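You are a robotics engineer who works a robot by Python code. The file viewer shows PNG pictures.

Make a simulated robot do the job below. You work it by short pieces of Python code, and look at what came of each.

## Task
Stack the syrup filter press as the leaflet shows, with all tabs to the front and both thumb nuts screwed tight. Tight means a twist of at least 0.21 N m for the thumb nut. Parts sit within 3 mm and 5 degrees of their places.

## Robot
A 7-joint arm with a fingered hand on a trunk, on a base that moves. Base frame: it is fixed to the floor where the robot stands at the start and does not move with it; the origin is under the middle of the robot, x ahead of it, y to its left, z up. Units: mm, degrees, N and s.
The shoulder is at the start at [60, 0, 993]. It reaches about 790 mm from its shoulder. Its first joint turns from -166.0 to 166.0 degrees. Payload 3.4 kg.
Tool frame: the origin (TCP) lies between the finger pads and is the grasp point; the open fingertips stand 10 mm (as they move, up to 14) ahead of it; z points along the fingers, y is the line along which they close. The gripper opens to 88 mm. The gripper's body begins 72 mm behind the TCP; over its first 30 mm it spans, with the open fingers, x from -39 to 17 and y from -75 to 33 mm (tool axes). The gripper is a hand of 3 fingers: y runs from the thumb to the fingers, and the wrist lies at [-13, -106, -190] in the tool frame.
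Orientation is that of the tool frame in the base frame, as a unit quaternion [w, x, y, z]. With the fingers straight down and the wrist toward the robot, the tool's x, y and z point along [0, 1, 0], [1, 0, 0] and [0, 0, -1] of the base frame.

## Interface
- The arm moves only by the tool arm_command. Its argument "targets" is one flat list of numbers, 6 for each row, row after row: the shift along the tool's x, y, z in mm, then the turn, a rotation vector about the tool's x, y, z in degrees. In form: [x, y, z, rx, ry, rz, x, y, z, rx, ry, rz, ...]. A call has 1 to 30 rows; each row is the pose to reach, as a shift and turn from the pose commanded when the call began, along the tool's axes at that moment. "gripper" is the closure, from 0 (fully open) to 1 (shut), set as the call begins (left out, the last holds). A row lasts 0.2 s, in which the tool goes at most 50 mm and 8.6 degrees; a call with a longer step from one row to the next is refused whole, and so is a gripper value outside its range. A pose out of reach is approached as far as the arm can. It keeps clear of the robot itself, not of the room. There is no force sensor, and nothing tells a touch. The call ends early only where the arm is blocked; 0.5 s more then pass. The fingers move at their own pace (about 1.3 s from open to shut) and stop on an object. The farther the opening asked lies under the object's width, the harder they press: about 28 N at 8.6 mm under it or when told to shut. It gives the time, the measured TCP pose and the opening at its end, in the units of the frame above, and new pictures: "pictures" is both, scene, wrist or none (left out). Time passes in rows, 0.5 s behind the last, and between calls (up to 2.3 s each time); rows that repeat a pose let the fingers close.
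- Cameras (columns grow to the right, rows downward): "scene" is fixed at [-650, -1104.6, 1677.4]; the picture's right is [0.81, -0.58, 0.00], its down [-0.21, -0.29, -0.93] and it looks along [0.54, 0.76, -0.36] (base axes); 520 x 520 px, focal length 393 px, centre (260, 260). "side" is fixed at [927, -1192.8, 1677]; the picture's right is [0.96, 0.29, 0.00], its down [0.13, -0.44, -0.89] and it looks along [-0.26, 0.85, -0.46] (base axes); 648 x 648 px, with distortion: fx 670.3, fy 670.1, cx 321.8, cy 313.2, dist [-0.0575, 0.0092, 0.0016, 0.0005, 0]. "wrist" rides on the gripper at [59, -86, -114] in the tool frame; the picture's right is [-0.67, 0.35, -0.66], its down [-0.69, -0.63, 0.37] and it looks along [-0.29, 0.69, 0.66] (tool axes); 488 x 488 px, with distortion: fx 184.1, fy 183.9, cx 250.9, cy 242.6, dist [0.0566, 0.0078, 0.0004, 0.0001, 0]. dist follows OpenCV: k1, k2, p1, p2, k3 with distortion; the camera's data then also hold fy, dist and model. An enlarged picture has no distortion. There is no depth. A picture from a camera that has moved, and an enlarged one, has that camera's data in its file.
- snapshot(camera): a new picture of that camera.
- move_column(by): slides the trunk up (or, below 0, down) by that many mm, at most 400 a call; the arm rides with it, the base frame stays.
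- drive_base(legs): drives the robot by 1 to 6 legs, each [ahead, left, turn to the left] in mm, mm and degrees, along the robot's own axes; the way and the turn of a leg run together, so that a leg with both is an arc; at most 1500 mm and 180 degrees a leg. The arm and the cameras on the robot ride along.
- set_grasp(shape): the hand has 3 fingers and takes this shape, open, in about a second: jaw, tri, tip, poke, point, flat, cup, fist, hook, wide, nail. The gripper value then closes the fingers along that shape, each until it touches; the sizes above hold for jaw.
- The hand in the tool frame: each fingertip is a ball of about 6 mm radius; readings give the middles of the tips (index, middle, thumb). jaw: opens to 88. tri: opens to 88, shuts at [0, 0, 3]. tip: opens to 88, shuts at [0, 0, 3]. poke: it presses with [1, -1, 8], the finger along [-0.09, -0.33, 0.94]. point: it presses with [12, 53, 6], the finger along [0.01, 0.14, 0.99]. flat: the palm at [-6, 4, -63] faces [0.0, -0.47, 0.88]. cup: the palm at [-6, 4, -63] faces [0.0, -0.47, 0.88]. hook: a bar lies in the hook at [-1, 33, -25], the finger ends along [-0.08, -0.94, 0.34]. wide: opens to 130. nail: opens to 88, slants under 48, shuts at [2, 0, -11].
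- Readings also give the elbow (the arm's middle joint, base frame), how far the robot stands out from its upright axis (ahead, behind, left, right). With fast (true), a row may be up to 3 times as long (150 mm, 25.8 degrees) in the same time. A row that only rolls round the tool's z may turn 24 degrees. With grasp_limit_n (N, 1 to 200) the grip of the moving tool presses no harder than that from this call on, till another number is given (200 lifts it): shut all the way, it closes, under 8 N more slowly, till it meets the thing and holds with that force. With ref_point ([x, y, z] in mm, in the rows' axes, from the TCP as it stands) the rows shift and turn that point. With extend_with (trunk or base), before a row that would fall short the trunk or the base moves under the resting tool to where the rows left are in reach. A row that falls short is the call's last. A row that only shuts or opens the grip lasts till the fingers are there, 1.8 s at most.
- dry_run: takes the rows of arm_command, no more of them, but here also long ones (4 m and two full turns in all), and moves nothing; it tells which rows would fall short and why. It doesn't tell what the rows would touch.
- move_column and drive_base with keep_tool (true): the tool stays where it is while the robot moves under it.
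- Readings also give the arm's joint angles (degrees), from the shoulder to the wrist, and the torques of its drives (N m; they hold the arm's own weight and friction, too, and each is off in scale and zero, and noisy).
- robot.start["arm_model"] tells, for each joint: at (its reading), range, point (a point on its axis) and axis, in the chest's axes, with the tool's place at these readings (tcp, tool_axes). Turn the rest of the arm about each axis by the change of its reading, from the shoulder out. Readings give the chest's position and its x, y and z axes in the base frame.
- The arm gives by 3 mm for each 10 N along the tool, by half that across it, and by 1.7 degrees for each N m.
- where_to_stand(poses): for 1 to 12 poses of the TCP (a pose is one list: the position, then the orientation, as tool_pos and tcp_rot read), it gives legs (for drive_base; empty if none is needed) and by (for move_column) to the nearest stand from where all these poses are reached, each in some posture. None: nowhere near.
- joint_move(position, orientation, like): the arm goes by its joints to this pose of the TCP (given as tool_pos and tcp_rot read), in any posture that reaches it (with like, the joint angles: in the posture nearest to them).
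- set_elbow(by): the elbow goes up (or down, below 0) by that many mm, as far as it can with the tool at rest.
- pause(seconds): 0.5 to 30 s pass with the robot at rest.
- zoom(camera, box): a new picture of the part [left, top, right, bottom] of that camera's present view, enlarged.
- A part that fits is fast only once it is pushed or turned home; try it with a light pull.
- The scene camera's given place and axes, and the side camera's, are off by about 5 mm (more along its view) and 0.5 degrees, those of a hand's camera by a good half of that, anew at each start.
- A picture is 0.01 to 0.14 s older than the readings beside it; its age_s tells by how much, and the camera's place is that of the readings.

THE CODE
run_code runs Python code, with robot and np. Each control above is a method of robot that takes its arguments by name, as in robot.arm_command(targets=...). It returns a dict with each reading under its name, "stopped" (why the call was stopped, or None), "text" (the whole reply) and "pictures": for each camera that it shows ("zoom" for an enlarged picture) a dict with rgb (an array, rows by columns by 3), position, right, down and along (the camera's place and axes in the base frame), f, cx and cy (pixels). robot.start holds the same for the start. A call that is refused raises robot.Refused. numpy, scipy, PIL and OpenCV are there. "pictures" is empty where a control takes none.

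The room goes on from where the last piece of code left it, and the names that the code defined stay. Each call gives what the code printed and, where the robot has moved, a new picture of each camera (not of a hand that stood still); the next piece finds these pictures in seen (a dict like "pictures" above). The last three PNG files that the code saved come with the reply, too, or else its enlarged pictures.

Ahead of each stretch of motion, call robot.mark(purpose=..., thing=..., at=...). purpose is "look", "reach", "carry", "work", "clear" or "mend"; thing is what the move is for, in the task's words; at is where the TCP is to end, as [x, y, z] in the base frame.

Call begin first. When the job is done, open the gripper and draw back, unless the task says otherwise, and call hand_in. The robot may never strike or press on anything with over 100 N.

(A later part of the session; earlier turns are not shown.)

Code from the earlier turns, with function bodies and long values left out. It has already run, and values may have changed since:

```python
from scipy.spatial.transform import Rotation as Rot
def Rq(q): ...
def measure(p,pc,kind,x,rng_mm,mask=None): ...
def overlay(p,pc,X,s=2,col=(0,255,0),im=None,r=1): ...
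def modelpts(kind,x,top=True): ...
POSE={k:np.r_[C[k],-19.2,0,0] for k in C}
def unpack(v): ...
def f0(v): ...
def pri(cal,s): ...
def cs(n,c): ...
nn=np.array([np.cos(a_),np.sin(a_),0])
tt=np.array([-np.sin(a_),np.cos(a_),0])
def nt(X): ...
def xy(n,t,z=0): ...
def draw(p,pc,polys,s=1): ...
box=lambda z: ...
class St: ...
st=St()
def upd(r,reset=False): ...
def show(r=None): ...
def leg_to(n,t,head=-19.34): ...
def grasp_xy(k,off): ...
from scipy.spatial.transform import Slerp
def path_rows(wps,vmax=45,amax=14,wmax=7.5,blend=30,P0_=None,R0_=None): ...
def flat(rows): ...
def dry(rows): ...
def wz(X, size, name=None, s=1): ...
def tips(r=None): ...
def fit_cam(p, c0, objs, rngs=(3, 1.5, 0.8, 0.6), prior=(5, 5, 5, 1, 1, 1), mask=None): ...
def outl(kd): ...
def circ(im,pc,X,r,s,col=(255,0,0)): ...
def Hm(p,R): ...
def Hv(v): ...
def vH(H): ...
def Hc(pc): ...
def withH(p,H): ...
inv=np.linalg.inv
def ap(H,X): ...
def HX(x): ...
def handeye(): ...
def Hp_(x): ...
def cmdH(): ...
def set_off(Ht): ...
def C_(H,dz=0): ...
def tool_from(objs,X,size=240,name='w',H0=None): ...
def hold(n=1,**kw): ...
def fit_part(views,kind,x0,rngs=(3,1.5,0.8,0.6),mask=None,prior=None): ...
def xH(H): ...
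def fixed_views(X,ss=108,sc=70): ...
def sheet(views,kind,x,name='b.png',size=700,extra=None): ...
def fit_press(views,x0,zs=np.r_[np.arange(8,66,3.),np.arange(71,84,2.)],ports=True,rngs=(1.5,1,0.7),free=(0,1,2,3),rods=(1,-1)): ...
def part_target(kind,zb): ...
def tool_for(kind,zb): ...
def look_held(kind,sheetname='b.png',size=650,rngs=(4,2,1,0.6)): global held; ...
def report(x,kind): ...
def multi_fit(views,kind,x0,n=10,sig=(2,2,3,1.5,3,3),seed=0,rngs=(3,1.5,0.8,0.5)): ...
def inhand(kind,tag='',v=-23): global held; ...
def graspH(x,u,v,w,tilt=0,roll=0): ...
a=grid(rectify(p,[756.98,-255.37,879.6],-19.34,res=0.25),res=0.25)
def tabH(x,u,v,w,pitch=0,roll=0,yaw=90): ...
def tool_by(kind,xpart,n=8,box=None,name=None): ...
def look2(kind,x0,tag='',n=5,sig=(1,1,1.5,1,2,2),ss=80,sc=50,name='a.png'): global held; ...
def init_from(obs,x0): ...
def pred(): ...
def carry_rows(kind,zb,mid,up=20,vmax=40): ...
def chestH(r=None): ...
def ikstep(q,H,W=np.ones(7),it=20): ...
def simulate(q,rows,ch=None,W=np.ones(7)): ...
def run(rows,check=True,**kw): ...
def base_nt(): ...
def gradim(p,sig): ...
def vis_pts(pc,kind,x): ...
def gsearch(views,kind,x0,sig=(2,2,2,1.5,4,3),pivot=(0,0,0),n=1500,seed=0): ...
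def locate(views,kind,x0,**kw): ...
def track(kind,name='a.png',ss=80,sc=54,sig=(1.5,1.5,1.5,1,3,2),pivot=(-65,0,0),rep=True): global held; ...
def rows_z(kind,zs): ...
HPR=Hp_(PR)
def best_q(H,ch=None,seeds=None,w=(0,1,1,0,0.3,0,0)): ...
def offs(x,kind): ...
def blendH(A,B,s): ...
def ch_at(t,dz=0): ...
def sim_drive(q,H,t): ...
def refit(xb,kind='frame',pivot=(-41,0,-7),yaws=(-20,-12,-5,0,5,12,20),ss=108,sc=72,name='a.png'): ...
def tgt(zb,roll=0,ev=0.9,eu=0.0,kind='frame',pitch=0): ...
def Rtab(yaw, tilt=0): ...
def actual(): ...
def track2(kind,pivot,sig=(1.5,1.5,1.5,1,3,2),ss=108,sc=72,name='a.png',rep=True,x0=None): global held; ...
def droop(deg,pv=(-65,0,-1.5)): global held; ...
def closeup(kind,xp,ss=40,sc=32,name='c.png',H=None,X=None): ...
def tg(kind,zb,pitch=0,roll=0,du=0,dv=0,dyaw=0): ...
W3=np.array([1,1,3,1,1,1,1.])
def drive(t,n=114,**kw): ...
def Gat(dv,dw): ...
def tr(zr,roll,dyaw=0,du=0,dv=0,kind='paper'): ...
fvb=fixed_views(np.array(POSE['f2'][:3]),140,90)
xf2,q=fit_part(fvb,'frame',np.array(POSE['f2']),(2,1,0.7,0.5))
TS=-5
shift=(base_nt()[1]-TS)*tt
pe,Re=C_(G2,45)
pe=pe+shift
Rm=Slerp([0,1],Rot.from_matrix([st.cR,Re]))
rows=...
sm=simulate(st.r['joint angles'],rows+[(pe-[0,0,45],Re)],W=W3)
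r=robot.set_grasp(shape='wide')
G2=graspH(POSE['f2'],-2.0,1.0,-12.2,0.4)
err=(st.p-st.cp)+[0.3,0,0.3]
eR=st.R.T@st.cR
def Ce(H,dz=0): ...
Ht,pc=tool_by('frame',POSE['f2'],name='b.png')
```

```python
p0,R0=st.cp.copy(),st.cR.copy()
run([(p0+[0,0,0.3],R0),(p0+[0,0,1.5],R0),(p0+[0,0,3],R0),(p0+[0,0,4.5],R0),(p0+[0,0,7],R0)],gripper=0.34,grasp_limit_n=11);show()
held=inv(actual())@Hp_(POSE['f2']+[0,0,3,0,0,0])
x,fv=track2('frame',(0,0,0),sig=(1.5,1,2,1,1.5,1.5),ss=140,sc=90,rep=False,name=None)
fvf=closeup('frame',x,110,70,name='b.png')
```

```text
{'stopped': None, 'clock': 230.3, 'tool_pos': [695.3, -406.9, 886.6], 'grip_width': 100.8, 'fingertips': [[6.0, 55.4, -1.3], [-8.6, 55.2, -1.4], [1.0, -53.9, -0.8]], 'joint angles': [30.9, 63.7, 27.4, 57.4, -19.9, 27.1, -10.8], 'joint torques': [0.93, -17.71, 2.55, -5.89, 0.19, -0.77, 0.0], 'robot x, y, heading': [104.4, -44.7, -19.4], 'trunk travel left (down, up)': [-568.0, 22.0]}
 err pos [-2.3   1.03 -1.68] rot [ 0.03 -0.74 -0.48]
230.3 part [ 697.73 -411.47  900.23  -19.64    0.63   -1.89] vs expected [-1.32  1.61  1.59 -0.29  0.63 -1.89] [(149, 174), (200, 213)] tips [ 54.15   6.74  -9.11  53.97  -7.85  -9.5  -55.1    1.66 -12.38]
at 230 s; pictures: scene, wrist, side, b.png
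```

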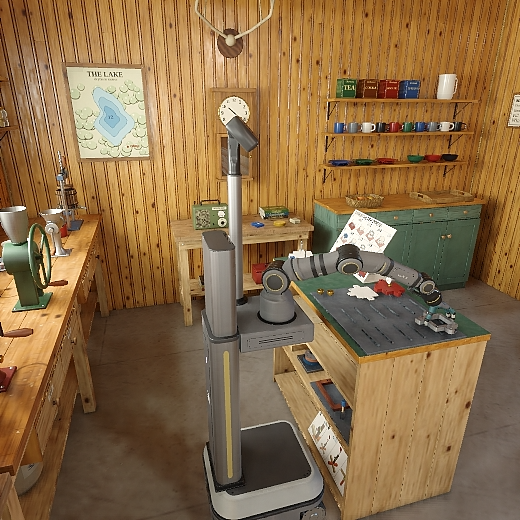

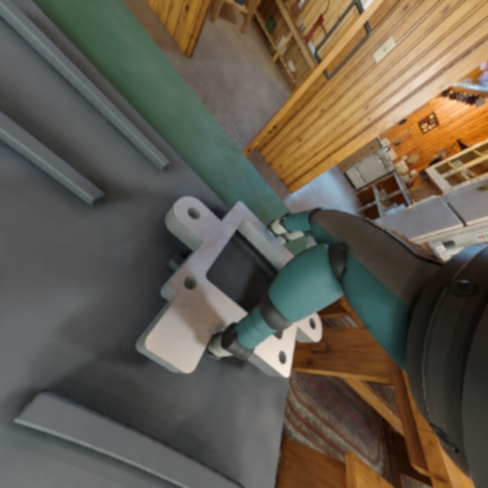

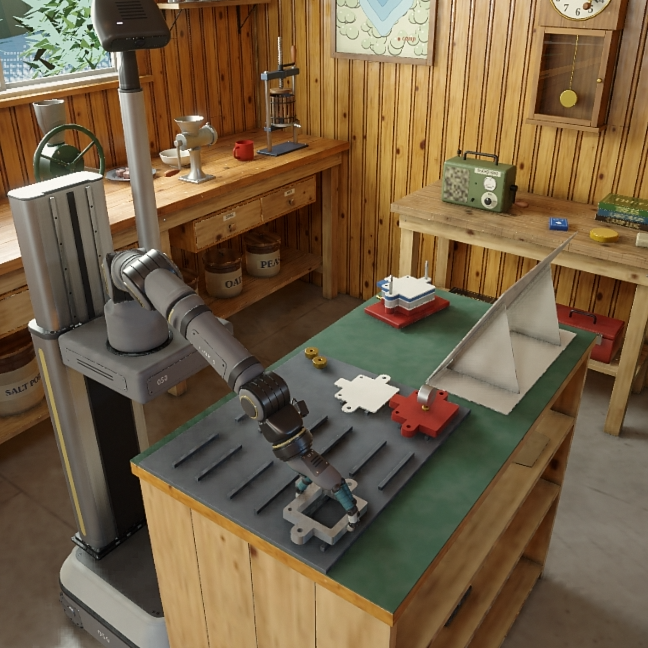

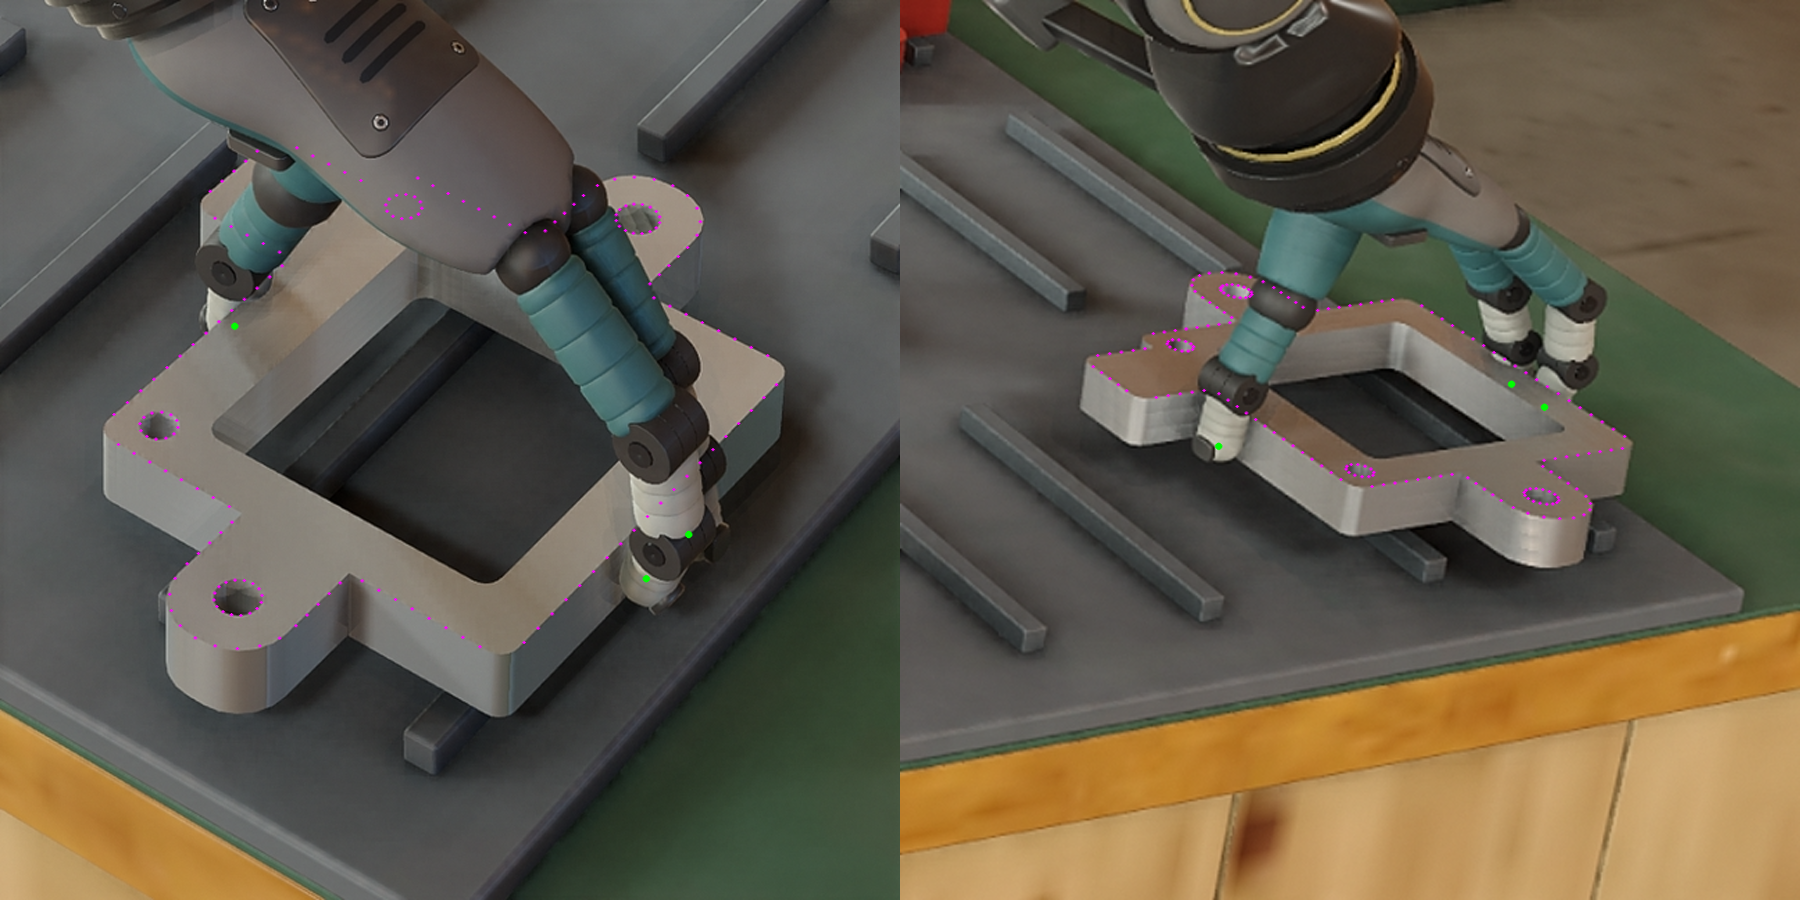

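```python
robot.mark(purpose='carry',thing='frame',at=[float(a) for a in C_(tool_for('frame',35))[0]])
h_a=held.copy();t_a=st.r['clock']
p0,R0=st.cp.copy(),st.cR.copy()
run([(p0+[0,0,9],R0),(p0+[0,0,24]-6*nn,R0),(p0+[0,0,36]-15*nn,R0),(p0+[0,0,41]-20*nn,R0)])
drive(148);show()
x,fv=track2('frame',(0,0,0),sig=(2,2,2,1,2,3),ss=130,sc=90,rep=False)
print('slip',st.r['clock']-t_a,xH(inv(h_a)@held))
```

```text
base [117.19 145.63   0.  ] [158.8, 98.6, -19.5] None
{'stopped': None, 'clock': 233.2, 'tool_pos': [730.6, -253.5, 929.3], 'grip_width': 101.1, 'fingertips': [[4.5, 54.7, -2.3], [-9.8, 55.1, 0.3], [-0.3, -53.7, -0.5]], 'joint angles': [34.1, 54.7, 28.6, 65.9, -18.5, 28.4, -10.3], 'joint torques': [0.76, -16.48, 2.37, -6.15, 0.19, -0.83, 0.03], 'robot x, y, heading': [158.8, 98.6, -19.5], 'trunk travel left (down, up)': [-568.0, 22.0]}
 err pos [-1.02  1.3  -0.08] rot [ 0.25 -0.44 -0.48]
233.2 part [ 731.34 -258.73  941.61  -19.49    0.95    0.21] vs expected [-1.78 -0.62 -1.31  0.15 -0.18  2.02] [(161, 188), (197, 207)] tips [ 54.87   5.96  -7.19  55.31  -8.35  -9.76 -53.48   1.24 -11.22]
slip 2.8999999999999773 [-1.45 -1.14 -1.38  0.14 -0.19  2.02]
at 233 s; pictures: scene, wrist, side, a.png
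```

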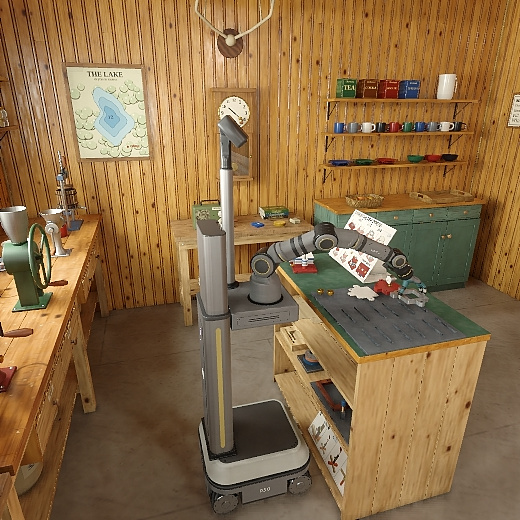

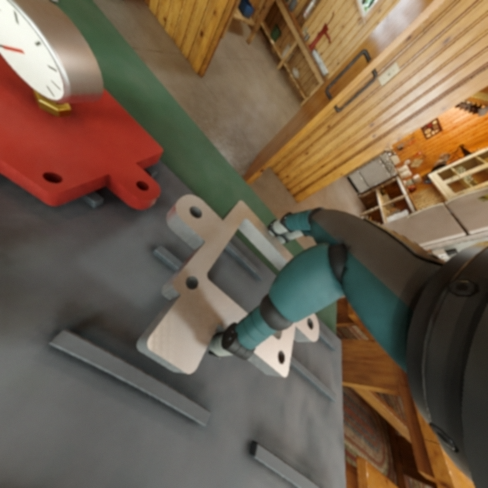

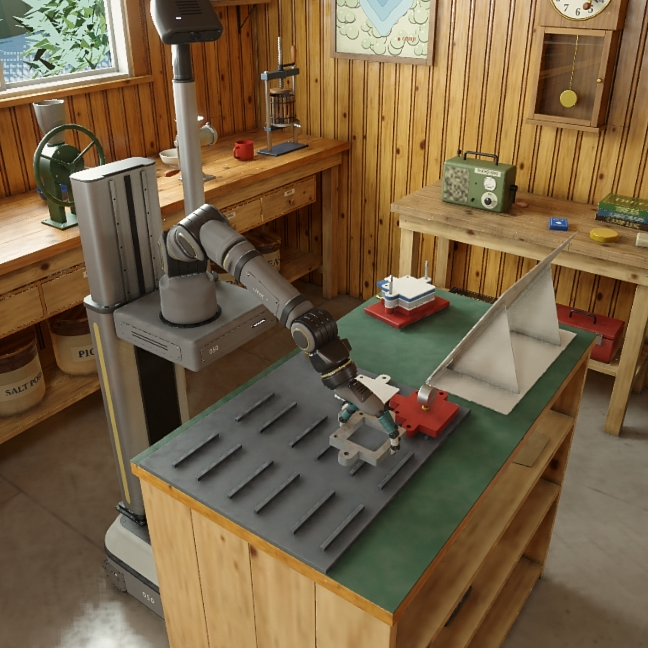

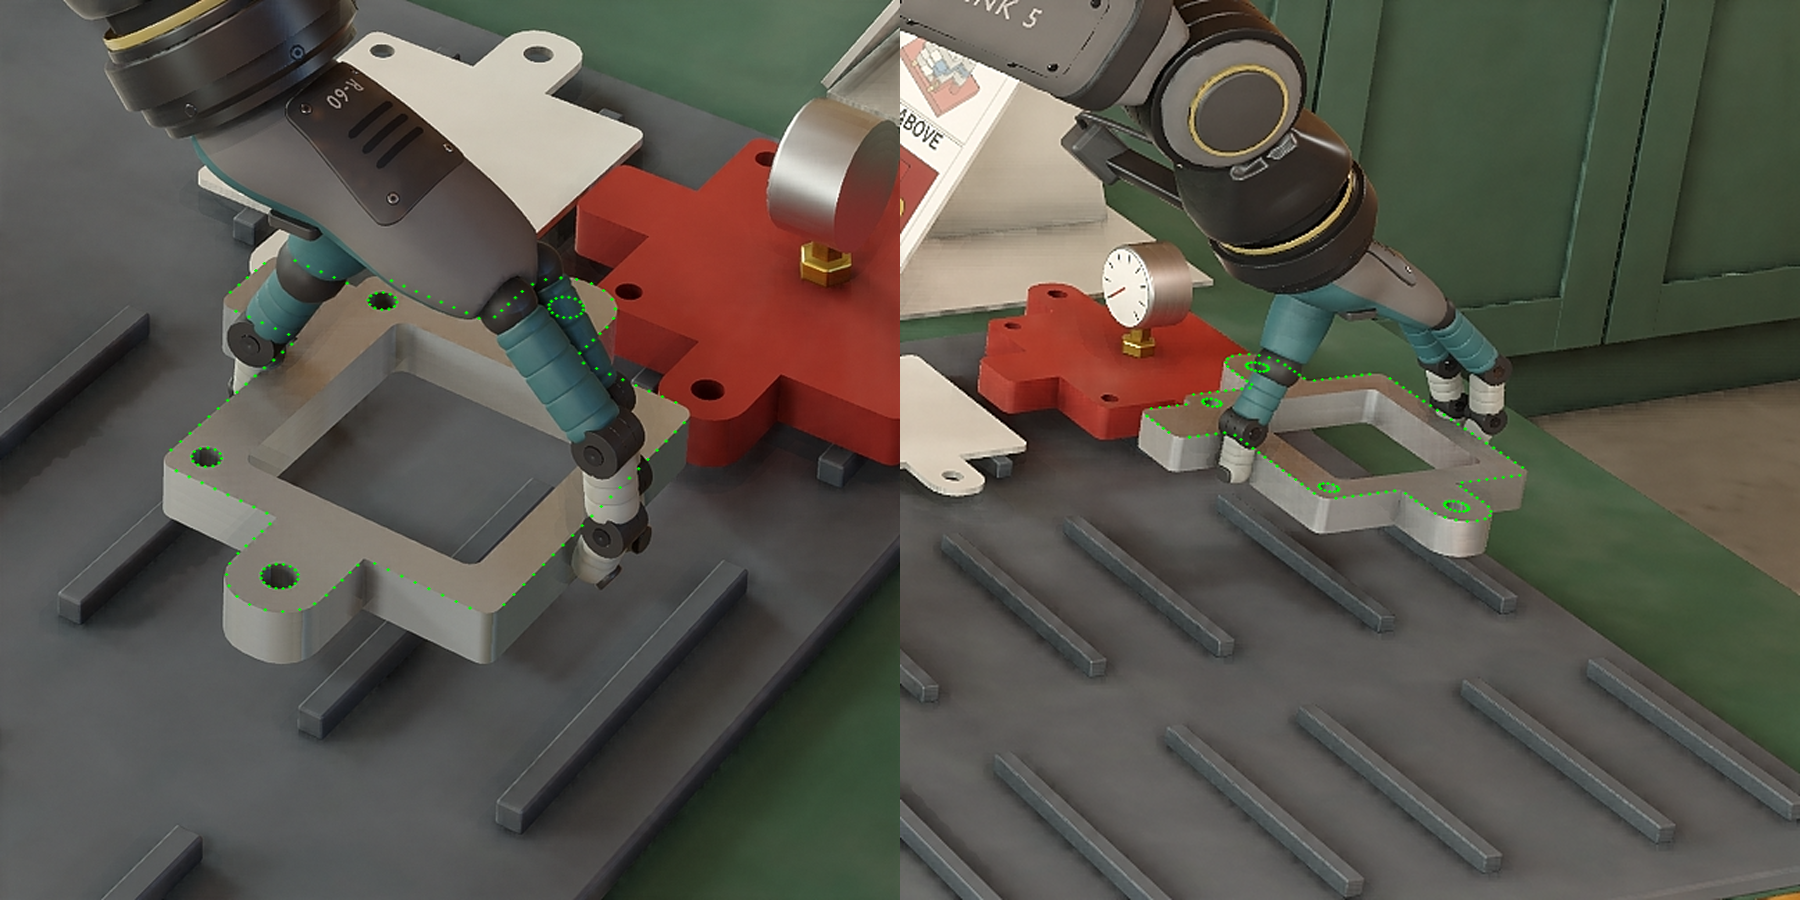

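```python
Hh=tool_for('frame',96);ph,Rh=C_(Hh);ph=ph-[-1.5,0.5,0.0];Rh=Rh@st.R.T@st.cR
Rm=Slerp([0,1],Rot.from_matrix([st.cR,Rh]))
rows=path_rows([(xy(735,45,995),st.cR),(xy(670,230,1020),Rm(0.4).as_matrix()),(ph+[0,0,22]-100*tt+45*nn,Rm(0.9).as_matrix()),(ph+[0,0,17],Rh),(ph,Rh)],blend=70,amax=11,vmax=44)
sm=simulate(st.r['joint angles'],rows,W=W3);print(len(rows));print(sm[::3]);print(sm[-1])
print([np.round([(a:=ap(Hm(p-st.dp,R)@held,[0,81,-16]))@nn,a@tt,a[2]]).tolist() for p,R in rows])
assert sm[:,7].max()<0.5 and sm[:,5].min()>15
run(rows);show()
x,fv=track2('frame',(0,0,0),sig=(2,2,2,1,2,3))
```

```text
19
[[ 33.89  52.72  28.54  67.62 -18.62  28.73  -9.67   0.  ]
 [ 32.4   34.51  28.42  85.85 -17.39  27.09  -0.53   0.  ]
 [ 13.71  20.55  22.09 100.72 -30.38  25.8   31.47   0.  ]
 [ -7.12  17.25  20.06 103.68 -45.89  35.24  63.69   0.  ]
 [-25.95  24.24  21.39  94.46 -52.66  50.99  83.7    0.  ]
 [-43.71  39.45  22.37  72.36 -55.22  68.19  92.55   0.  ]
 [-50.42  48.43  22.2   61.11 -56.81  73.06  94.7    0.  ]]
[-50.42  48.43  22.2   61.11 -56.81  73.06  94.7    0.  ]
[[772.0, 84.0, 934.0], [762.0, 94.0, 950.0], [747.0, 111.0, 973.0], [731.0, 142.0, 992.0], [718.0, 181.0, 999.0], [705.0, 222.0, 1005.0], [692.0, 263.0, 1010.0], [679.0, 303.0, 1014.0], [665.0, 344.0, 1016.0], [651.0, 384.0, 1016.0], [637.0, 425.0, 1016.0], [623.0, 465.0, 1016.0], [609.0, 506.0, 1016.0], [594.0, 546.0, 1016.0], [579.0, 586.0, 1015.0], [562.0, 625.0, 1013.0], [549.0, 655.0, 1012.0], [543.0, 669.0, 1005.0], [543.0, 669.0, 994.0]]
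{'stopped': None, 'clock': 238.3, 'tool_pos': [692.6, 388.6, 998.6], 'grip_width': 100.9, 'fingertips': [[4.7, 54.1, -1.2], [-8.9, 54.6, -0.4], [-0.1, -55.8, -0.9]], 'joint angles': [-52.5, 47.2, 17.5, 61.7, -53.3, 71.2, 94.1], 'joint torques': [0.71, -16.02, 1.1, -6.48, -0.84, 0.08, -0.02], 'robot x, y, heading': [158.7, 98.4, -19.5], 'trunk travel left (down, up)': [-568.0, 22.0]}
 err pos [1.68 0.76 0.51] rot [ 0.32 -0.48 -0.2 ]
238.3 part [ 693.11  382.77 1010.76  -32.01    0.09   -0.13] vs expected [ 0.19 -0.85 -0.15 -0.05 -0.01 -0.27] [(151, 175), (176, 194)] tips [ 53.67   6.86  -8.13  54.19  -6.73  -8.97 -56.2    2.06 -10.69]
underside holes off the rods: L [ 2.91  1.24 96.2 ] R [ 3.43  1.24 96.51] ypr [ 0.22  0.09 -0.13]
at 238 s; pictures: scene, wrist, side, a.png
```

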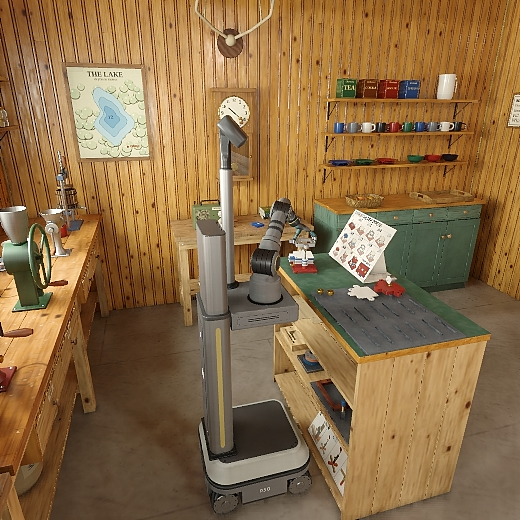

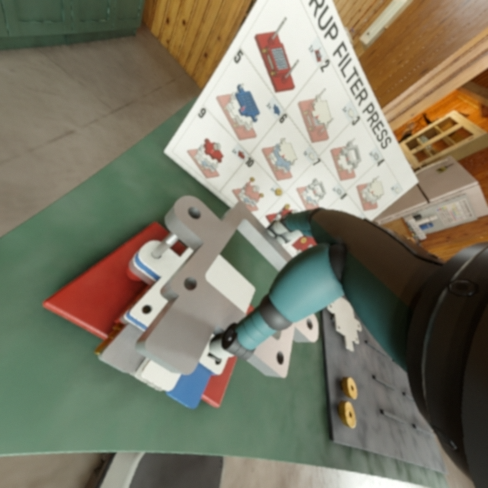

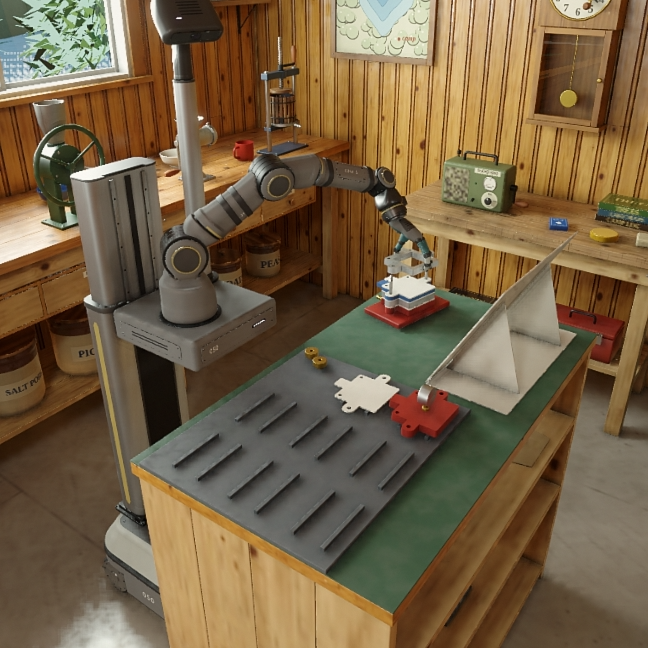

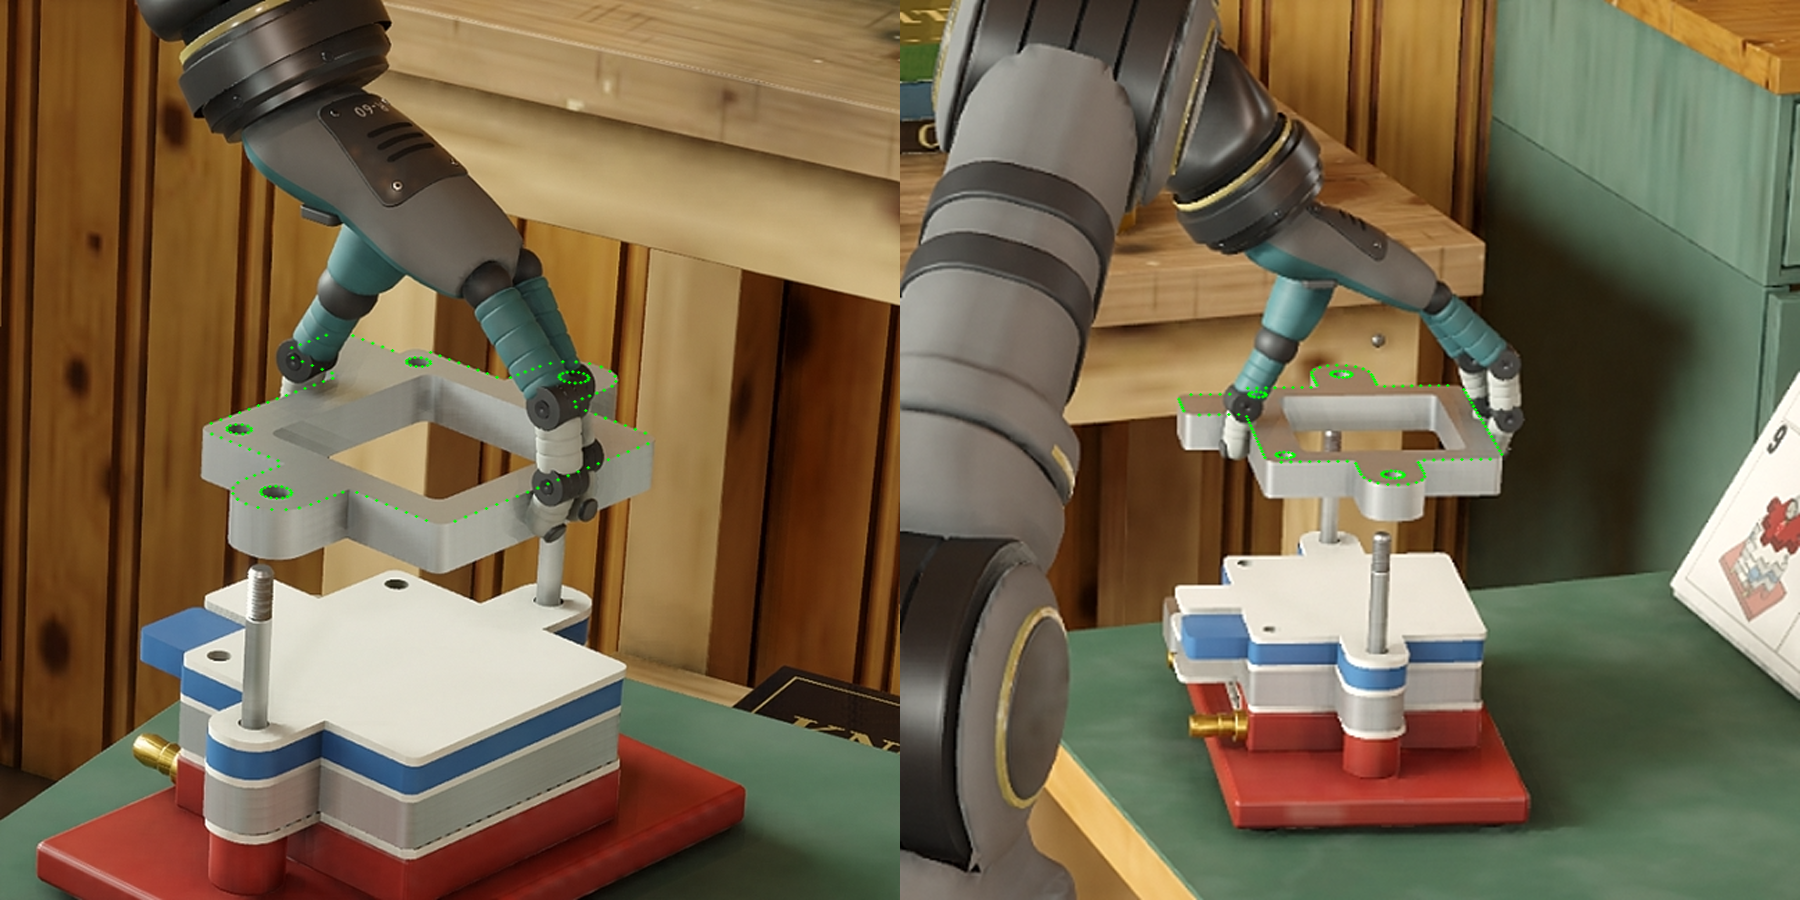

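```python
run([tg('frame',z,du=-0.3,dv=-0.2) for z in (94,91,88.5)]);show()
x,fv=track2('frame',(0,0,0),sig=(1,1,1.5,1,1.5,2),name=None)
o=offs(x,'frame')
if np.abs(o[:,:2]).max()<2.2:
    run([tg('frame',z,du=-0.3,dv=-0.1) for z in (87.5,85,81)]);show()
    x,fv=track2('frame',(0,0,0),sig=(1,1,2,1,1.5,2))
```

```text
{'stopped': None, 'clock': 239.3, 'tool_pos': [688.6, 389.5, 992.2], 'grip_width': 99.2, 'fingertips': [[5.1, 55.1, -1.7], [-8.9, 54.6, -0.4], [-0.3, -54.5, -1.0]], 'joint angles': [-53.0, 47.5, 17.2, 62.5, -53.5, 71.0, 95.5], 'joint torques': [0.42, -15.42, 0.94, -5.92, -0.87, -0.02, 0.07], 'robot x, y, heading': [158.7, 98.4, -19.5], 'trunk travel left (down, up)': [-568.0, 22.0]}
 err pos [1.39 1.03 1.96] rot [ 0.16 -0.4  -0.59]
239.3 part [ 690.29  383.77 1003.89  -32.73    0.5    -1.83] vs expected [ 1.2   0.07 -0.47 -0.11  0.52 -1.65] [(159, 184), (167, 193)] tips [ 53.73   6.84  -6.47  53.3   -7.11  -8.23 -55.79   1.35 -10.57]
underside holes off the rods: L [ 0.7   0.06 87.32] R [-0.46  0.14 91.66] ypr [-0.5   0.5  -1.83]
{'stopped': None, 'clock': 240.4, 'tool_pos': [689.3, 388.7, 984.1], 'grip_width': 99.2, 'fingertips': [[5.1, 55.1, -1.7], [-8.9, 54.6, -0.4], [-0.3, -54.5, -1.0]], 'joint angles': [-52.8, 45.9, 16.6, 66.9, -54.6, 67.1, 98.8], 'joint torques': [0.46, -15.1, 1.05, -6.04, -0.85, 0.05, 0.11], 'robot x, y, heading': [158.7, 98.4, -19.5], 'trunk travel left (down, up)': [-568.0, 22.0]}
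 err pos [2.72 0.31 2.3 ] rot [ 0.14 -0.52 -0.57]
240.4 part [689.38 383.52 995.54 -32.07  -0.12   0.06] vs expected [-1.36  0.77 -0.22  0.12  0.02  0.03] [(154, 175), (169, 192)] tips [ 55.31   6.79  -6.24  54.84  -7.16  -8.   -54.23   1.53 -10.37]
underside holes off the rods: L [-0.52 -0.06 81.21] R [-0.15 -0.06 81.06] ypr [ 0.16 -0.12  0.06]
at 240 s; pictures: scene, wrist, side, a.png
```

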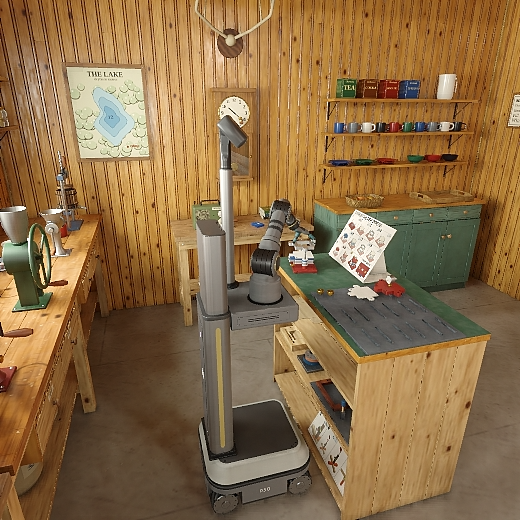

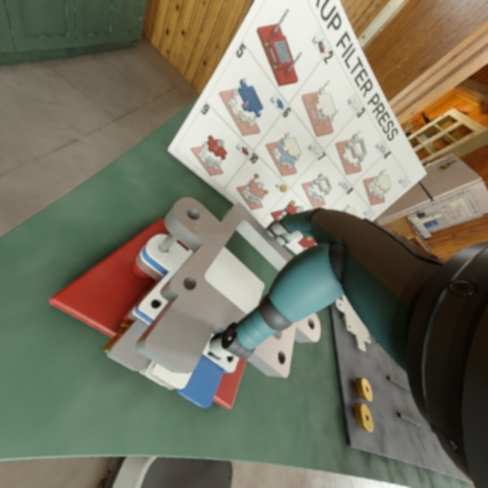

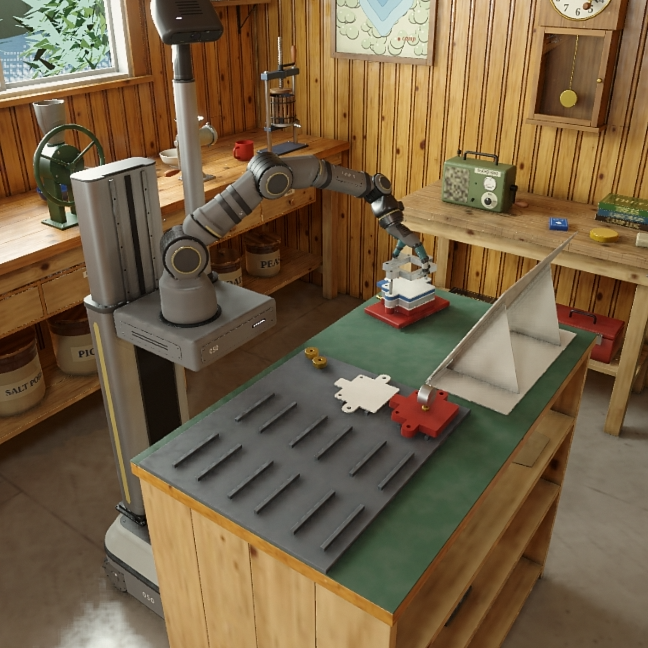

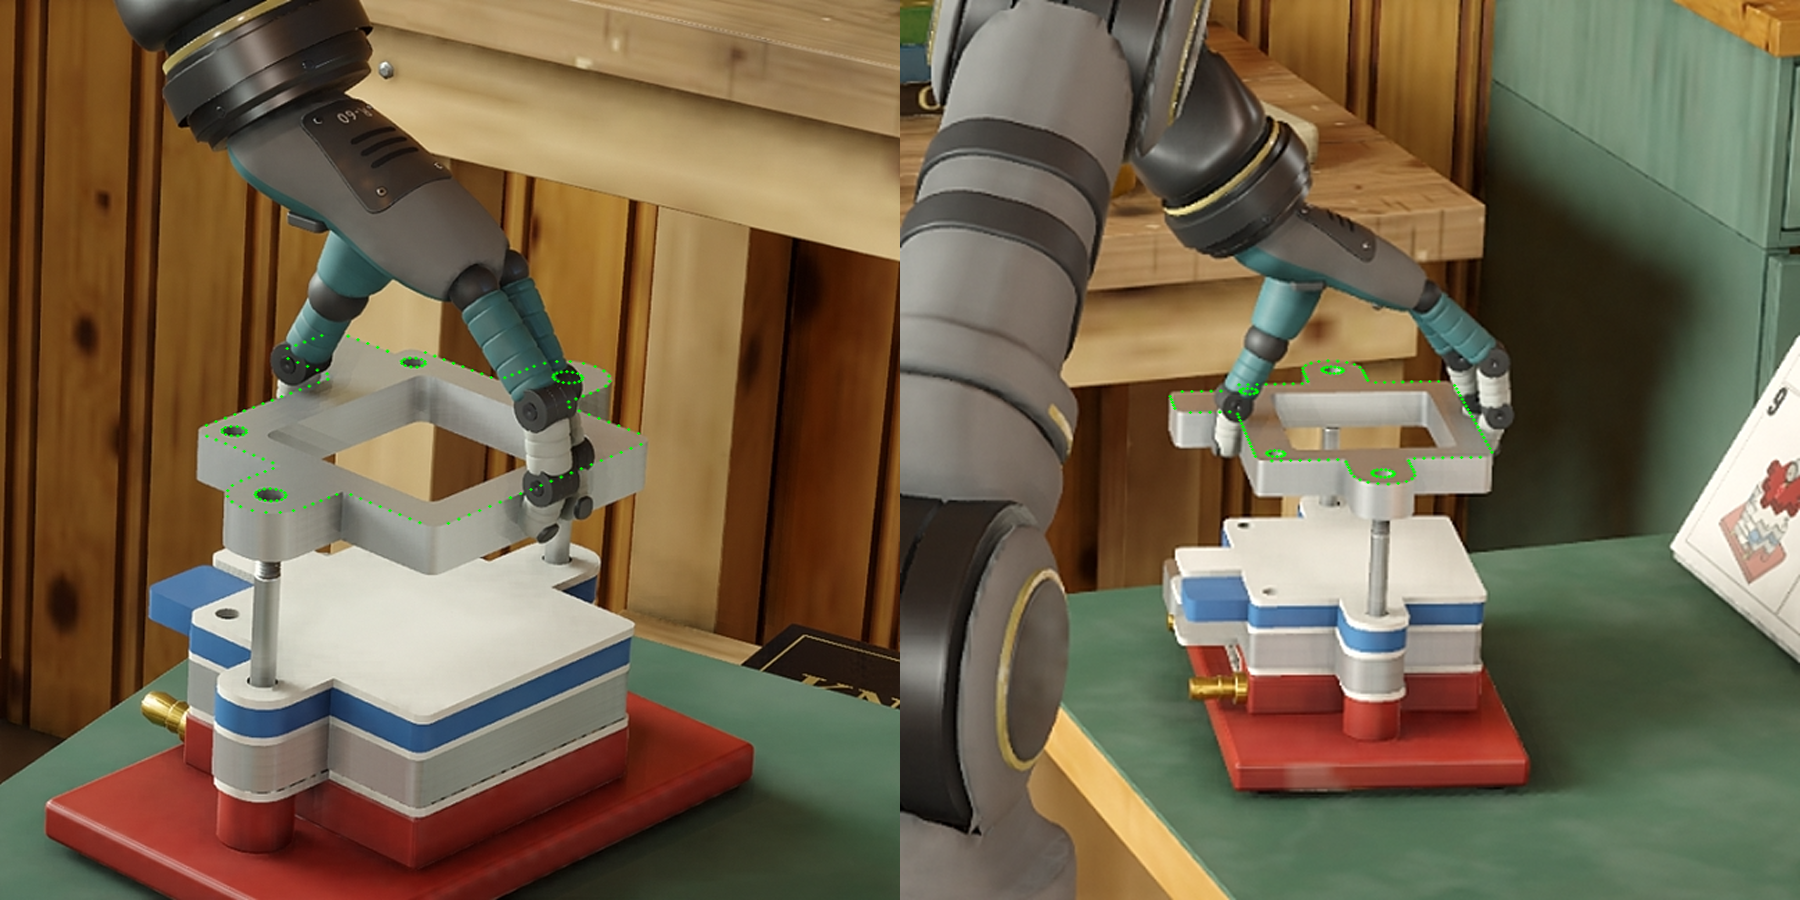

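```python
run([tg('frame',z,du=-0.3,dv=-0.1) for z in (76,68,58,48,40,36.3)]);show()
x,fv=track2('frame',(0,0,0),sig=(1,1,3,1,2,2),name=None)
if offs(x,'frame')[:,2].max()<42:
    robot.mark(purpose='clear',thing='frame',at=[float(a) for a in st.cp+[0,0,70]])
    hold(1,gripper=0.1)
fv=fixed_views(xH(part_target('frame',35))[:3],100,70)
x,q=locate(fv,'frame',xH(part_target('frame',35)),sig=(1,1,2,1,2,2));print(q);report(x,'frame');sheet(fv,'frame',x,'a.png',900)
```

```text
{'stopped': None, 'clock': 242.0, 'tool_pos': [689.4, 390.7, 939.0], 'grip_width': 99.2, 'fingertips': [[5.1, 55.1, -1.7], [-8.9, 54.6, -0.4], [-0.3, -54.5, -1.0]], 'joint angles': [-53.8, 49.8, 14.8, 68.8, -56.4, 62.8, 103.3], 'joint torques': [0.64, -15.97, 0.96, -5.79, -0.83, 0.11, 0.07], 'robot x, y, heading': [158.7, 98.4, -19.5], 'trunk travel left (down, up)': [-568.0, 22.0]}
 err pos [2.79 2.36 2.04] rot [ 0.13 -0.65 -0.41]
242.0 part [689.5  383.85 950.47 -32.05  -0.06  -0.14] vs expected [ 0.02 -1.68  0.04  0.02  0.06 -0.21] [(137, 169), (162, 194)] tips [ 54.41   8.21  -6.19  53.94  -5.74  -8.   -55.12   2.99 -10.45]
underside holes off the rods: L [-0.63  0.22 35.9 ] R [-0.22  0.22 36.24] ypr [ 0.17 -0.06 -0.14]
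[(133, 167), (163, 194)]
underside holes off the rods: L [ 0.17  0.38 34.63] R [ 0.08  0.38 34.66] ypr [-0.04  0.02 -0.01]
at 243 s; pictures: scene, wrist, side, a.png
```

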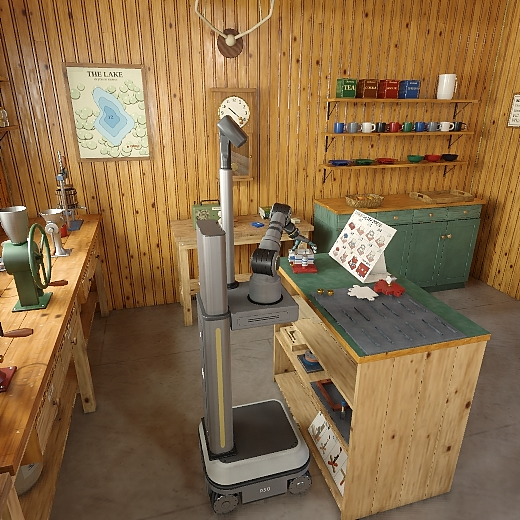

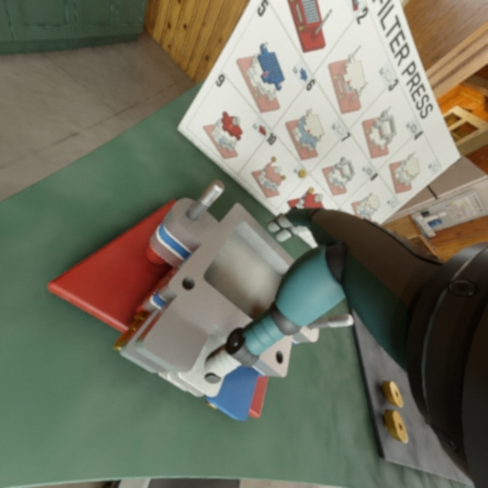

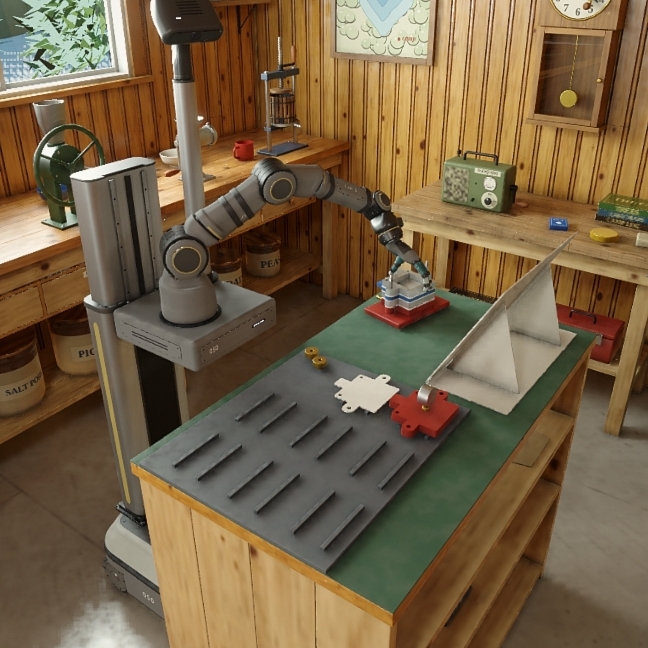

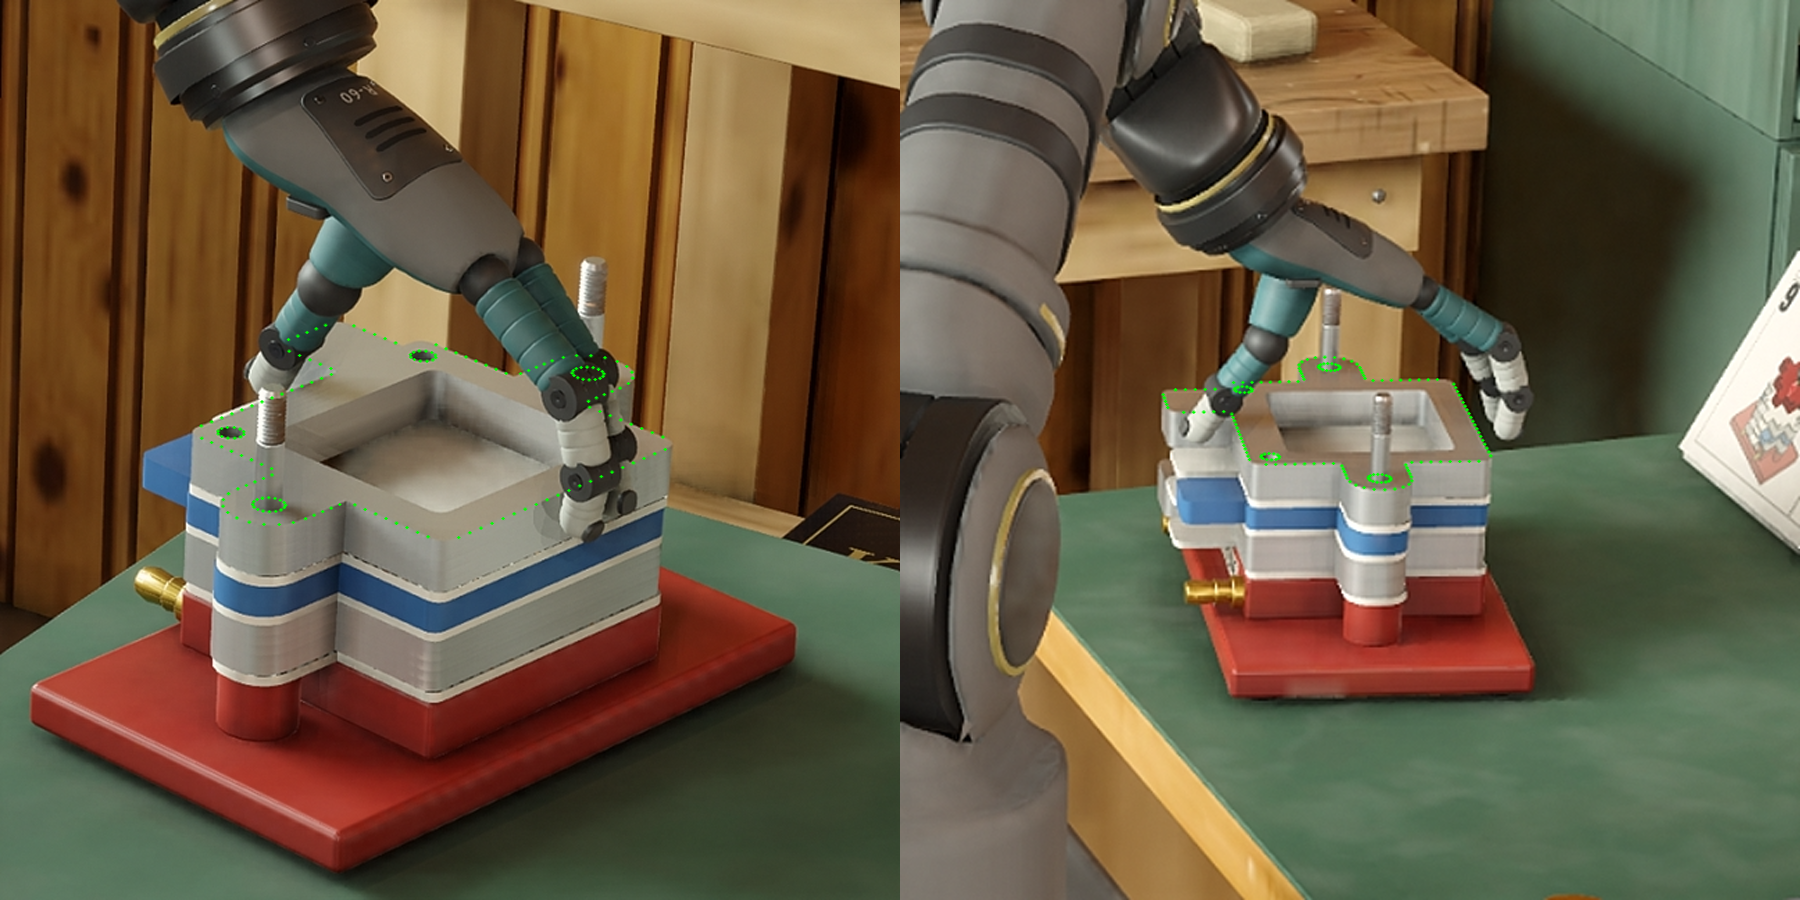

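```python
st.cp=st.cp+np.array([1.5,1.2,1.2])
fvb=fixed_views(np.array(POSE['p2'][:3]),120,84)
xp2,q=fit_part(fvb,'paper',np.array(POSE['p2']),(2,1,0.7,0.5));print(xp2,xp2-POSE['p2'],q)
POSE['p2']=xp2*[1,1,1,1,0,0]
fvr=fixed_views(np.array(POSE['red'][:3])+[0,0,15],120,84)
xr,q=fit_part(fvr,'red',np.array(POSE['red']),(2,1,0.7,0.5));print(xr,xr-POSE['red'],q)
POSE['red']=xr*[1,1,1,1,0,0]
sheet(fvr,'red',xr,'b.png',900);sheet(fvb,'paper',xp2,'a.png',900)
Gp=tabH(POSE['p2'],-67.0,0.2,0.6,roll=1.3)
pe,Re=C_(Gp,38)
rows=path_rows([(st.cp+[0,0,78],st.cR),(xy(590,470,1035),Rtab(35,-10)),(xy(600,260,990),Rtab(80,-3)),(pe+[0,0,18],Re),(pe,Re)],blend=55,vmax=46,amax=14,wmax=8)
sm=simulate(st.r['joint angles'],rows+[C_(Gp)],W=W3);print(len(rows));print(sm[::2]);print(sm[-1])
print([np.round(ap(inv(HPR),p-st.dp)).tolist() for p,R in rows])
print(ap(inv(Hp_(POSE['p2']))@Gp,np.array([[5,19,3],[-9.3,19,3],[0,-19,2]])))
```

```text
[681.89 -49.68 882.63 -19.43  -0.02  -0.  ] [ 0.27 -0.54 -0.04 -0.1  -0.02 -0.  ] [(218, 233), (220, 225)]
[810.89 -94.41 895.56 -19.34  -0.01   0.  ] [ 0.1  -0.09  0.01 -0.01 -0.01  0.  ] [(199, 217), (203, 211)]
19
[[ -53.6    48.51   15.16   68.35  -55.25   64.09  101.14    0.  ]
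 [ -52.6    43.32   16.01   66.31  -52.13   68.51   94.68    0.01]
 [ -42.68   34.01   18.2    77.77  -46.9    55.87   75.75    0.  ]
 [ -30.98   29.12   21.38   83.51  -36.34   46.41   49.69    0.  ]
 [ -18.41   28.18   26.04   84.15  -21.67   43.99   18.25    0.  ]
 [  -1.64   24.25   32.01   93.37   -4.44   38.24  -16.58    0.  ]
 [  16.34   24.15   38.25   99.05   12.34   40.22  -54.16    0.  ]
 [  29.49   29.1    41.     98.19   17.72   49.41  -82.53    0.  ]
 [  39.35   37.54   41.04   96.73   16.68   55.88 -101.81    0.  ]
 [  41.1    42.82   40.25   95.84   14.46   55.61 -106.81    0.  ]]
[  40.31   48.26   39.15   95.68   12.3    51.4  -108.36    0.  ]
[[-2.0, 2.0, 55.0], [-2.0, 2.0, 82.0], [2.0, -2.0, 112.0], [14.0, -16.0, 123.0], [29.0, -33.0, 126.0], [44.0, -49.0, 128.0], [59.0, -66.0, 131.0], [75.0, -83.0, 134.0], [89.0, -102.0, 136.0], [100.0, -129.0, 132.0], [110.0, -162.0, 126.0], [120.0, -196.0, 118.0], [129.0, -230.0, 111.0], [139.0, -264.0, 103.0], [148.0, -298.0, 93.0], [154.0, -334.0, 75.0], [157.0, -367.0, 53.0], [159.0, -385.0, 36.0], [159.0, -385.0, 23.0]]
[[-72.    19.26  -1.97]
 [-57.7   19.26  -1.97]
 [-67.   -18.75  -1.83]]
at 243 s; pictures: b.png, a.png
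```

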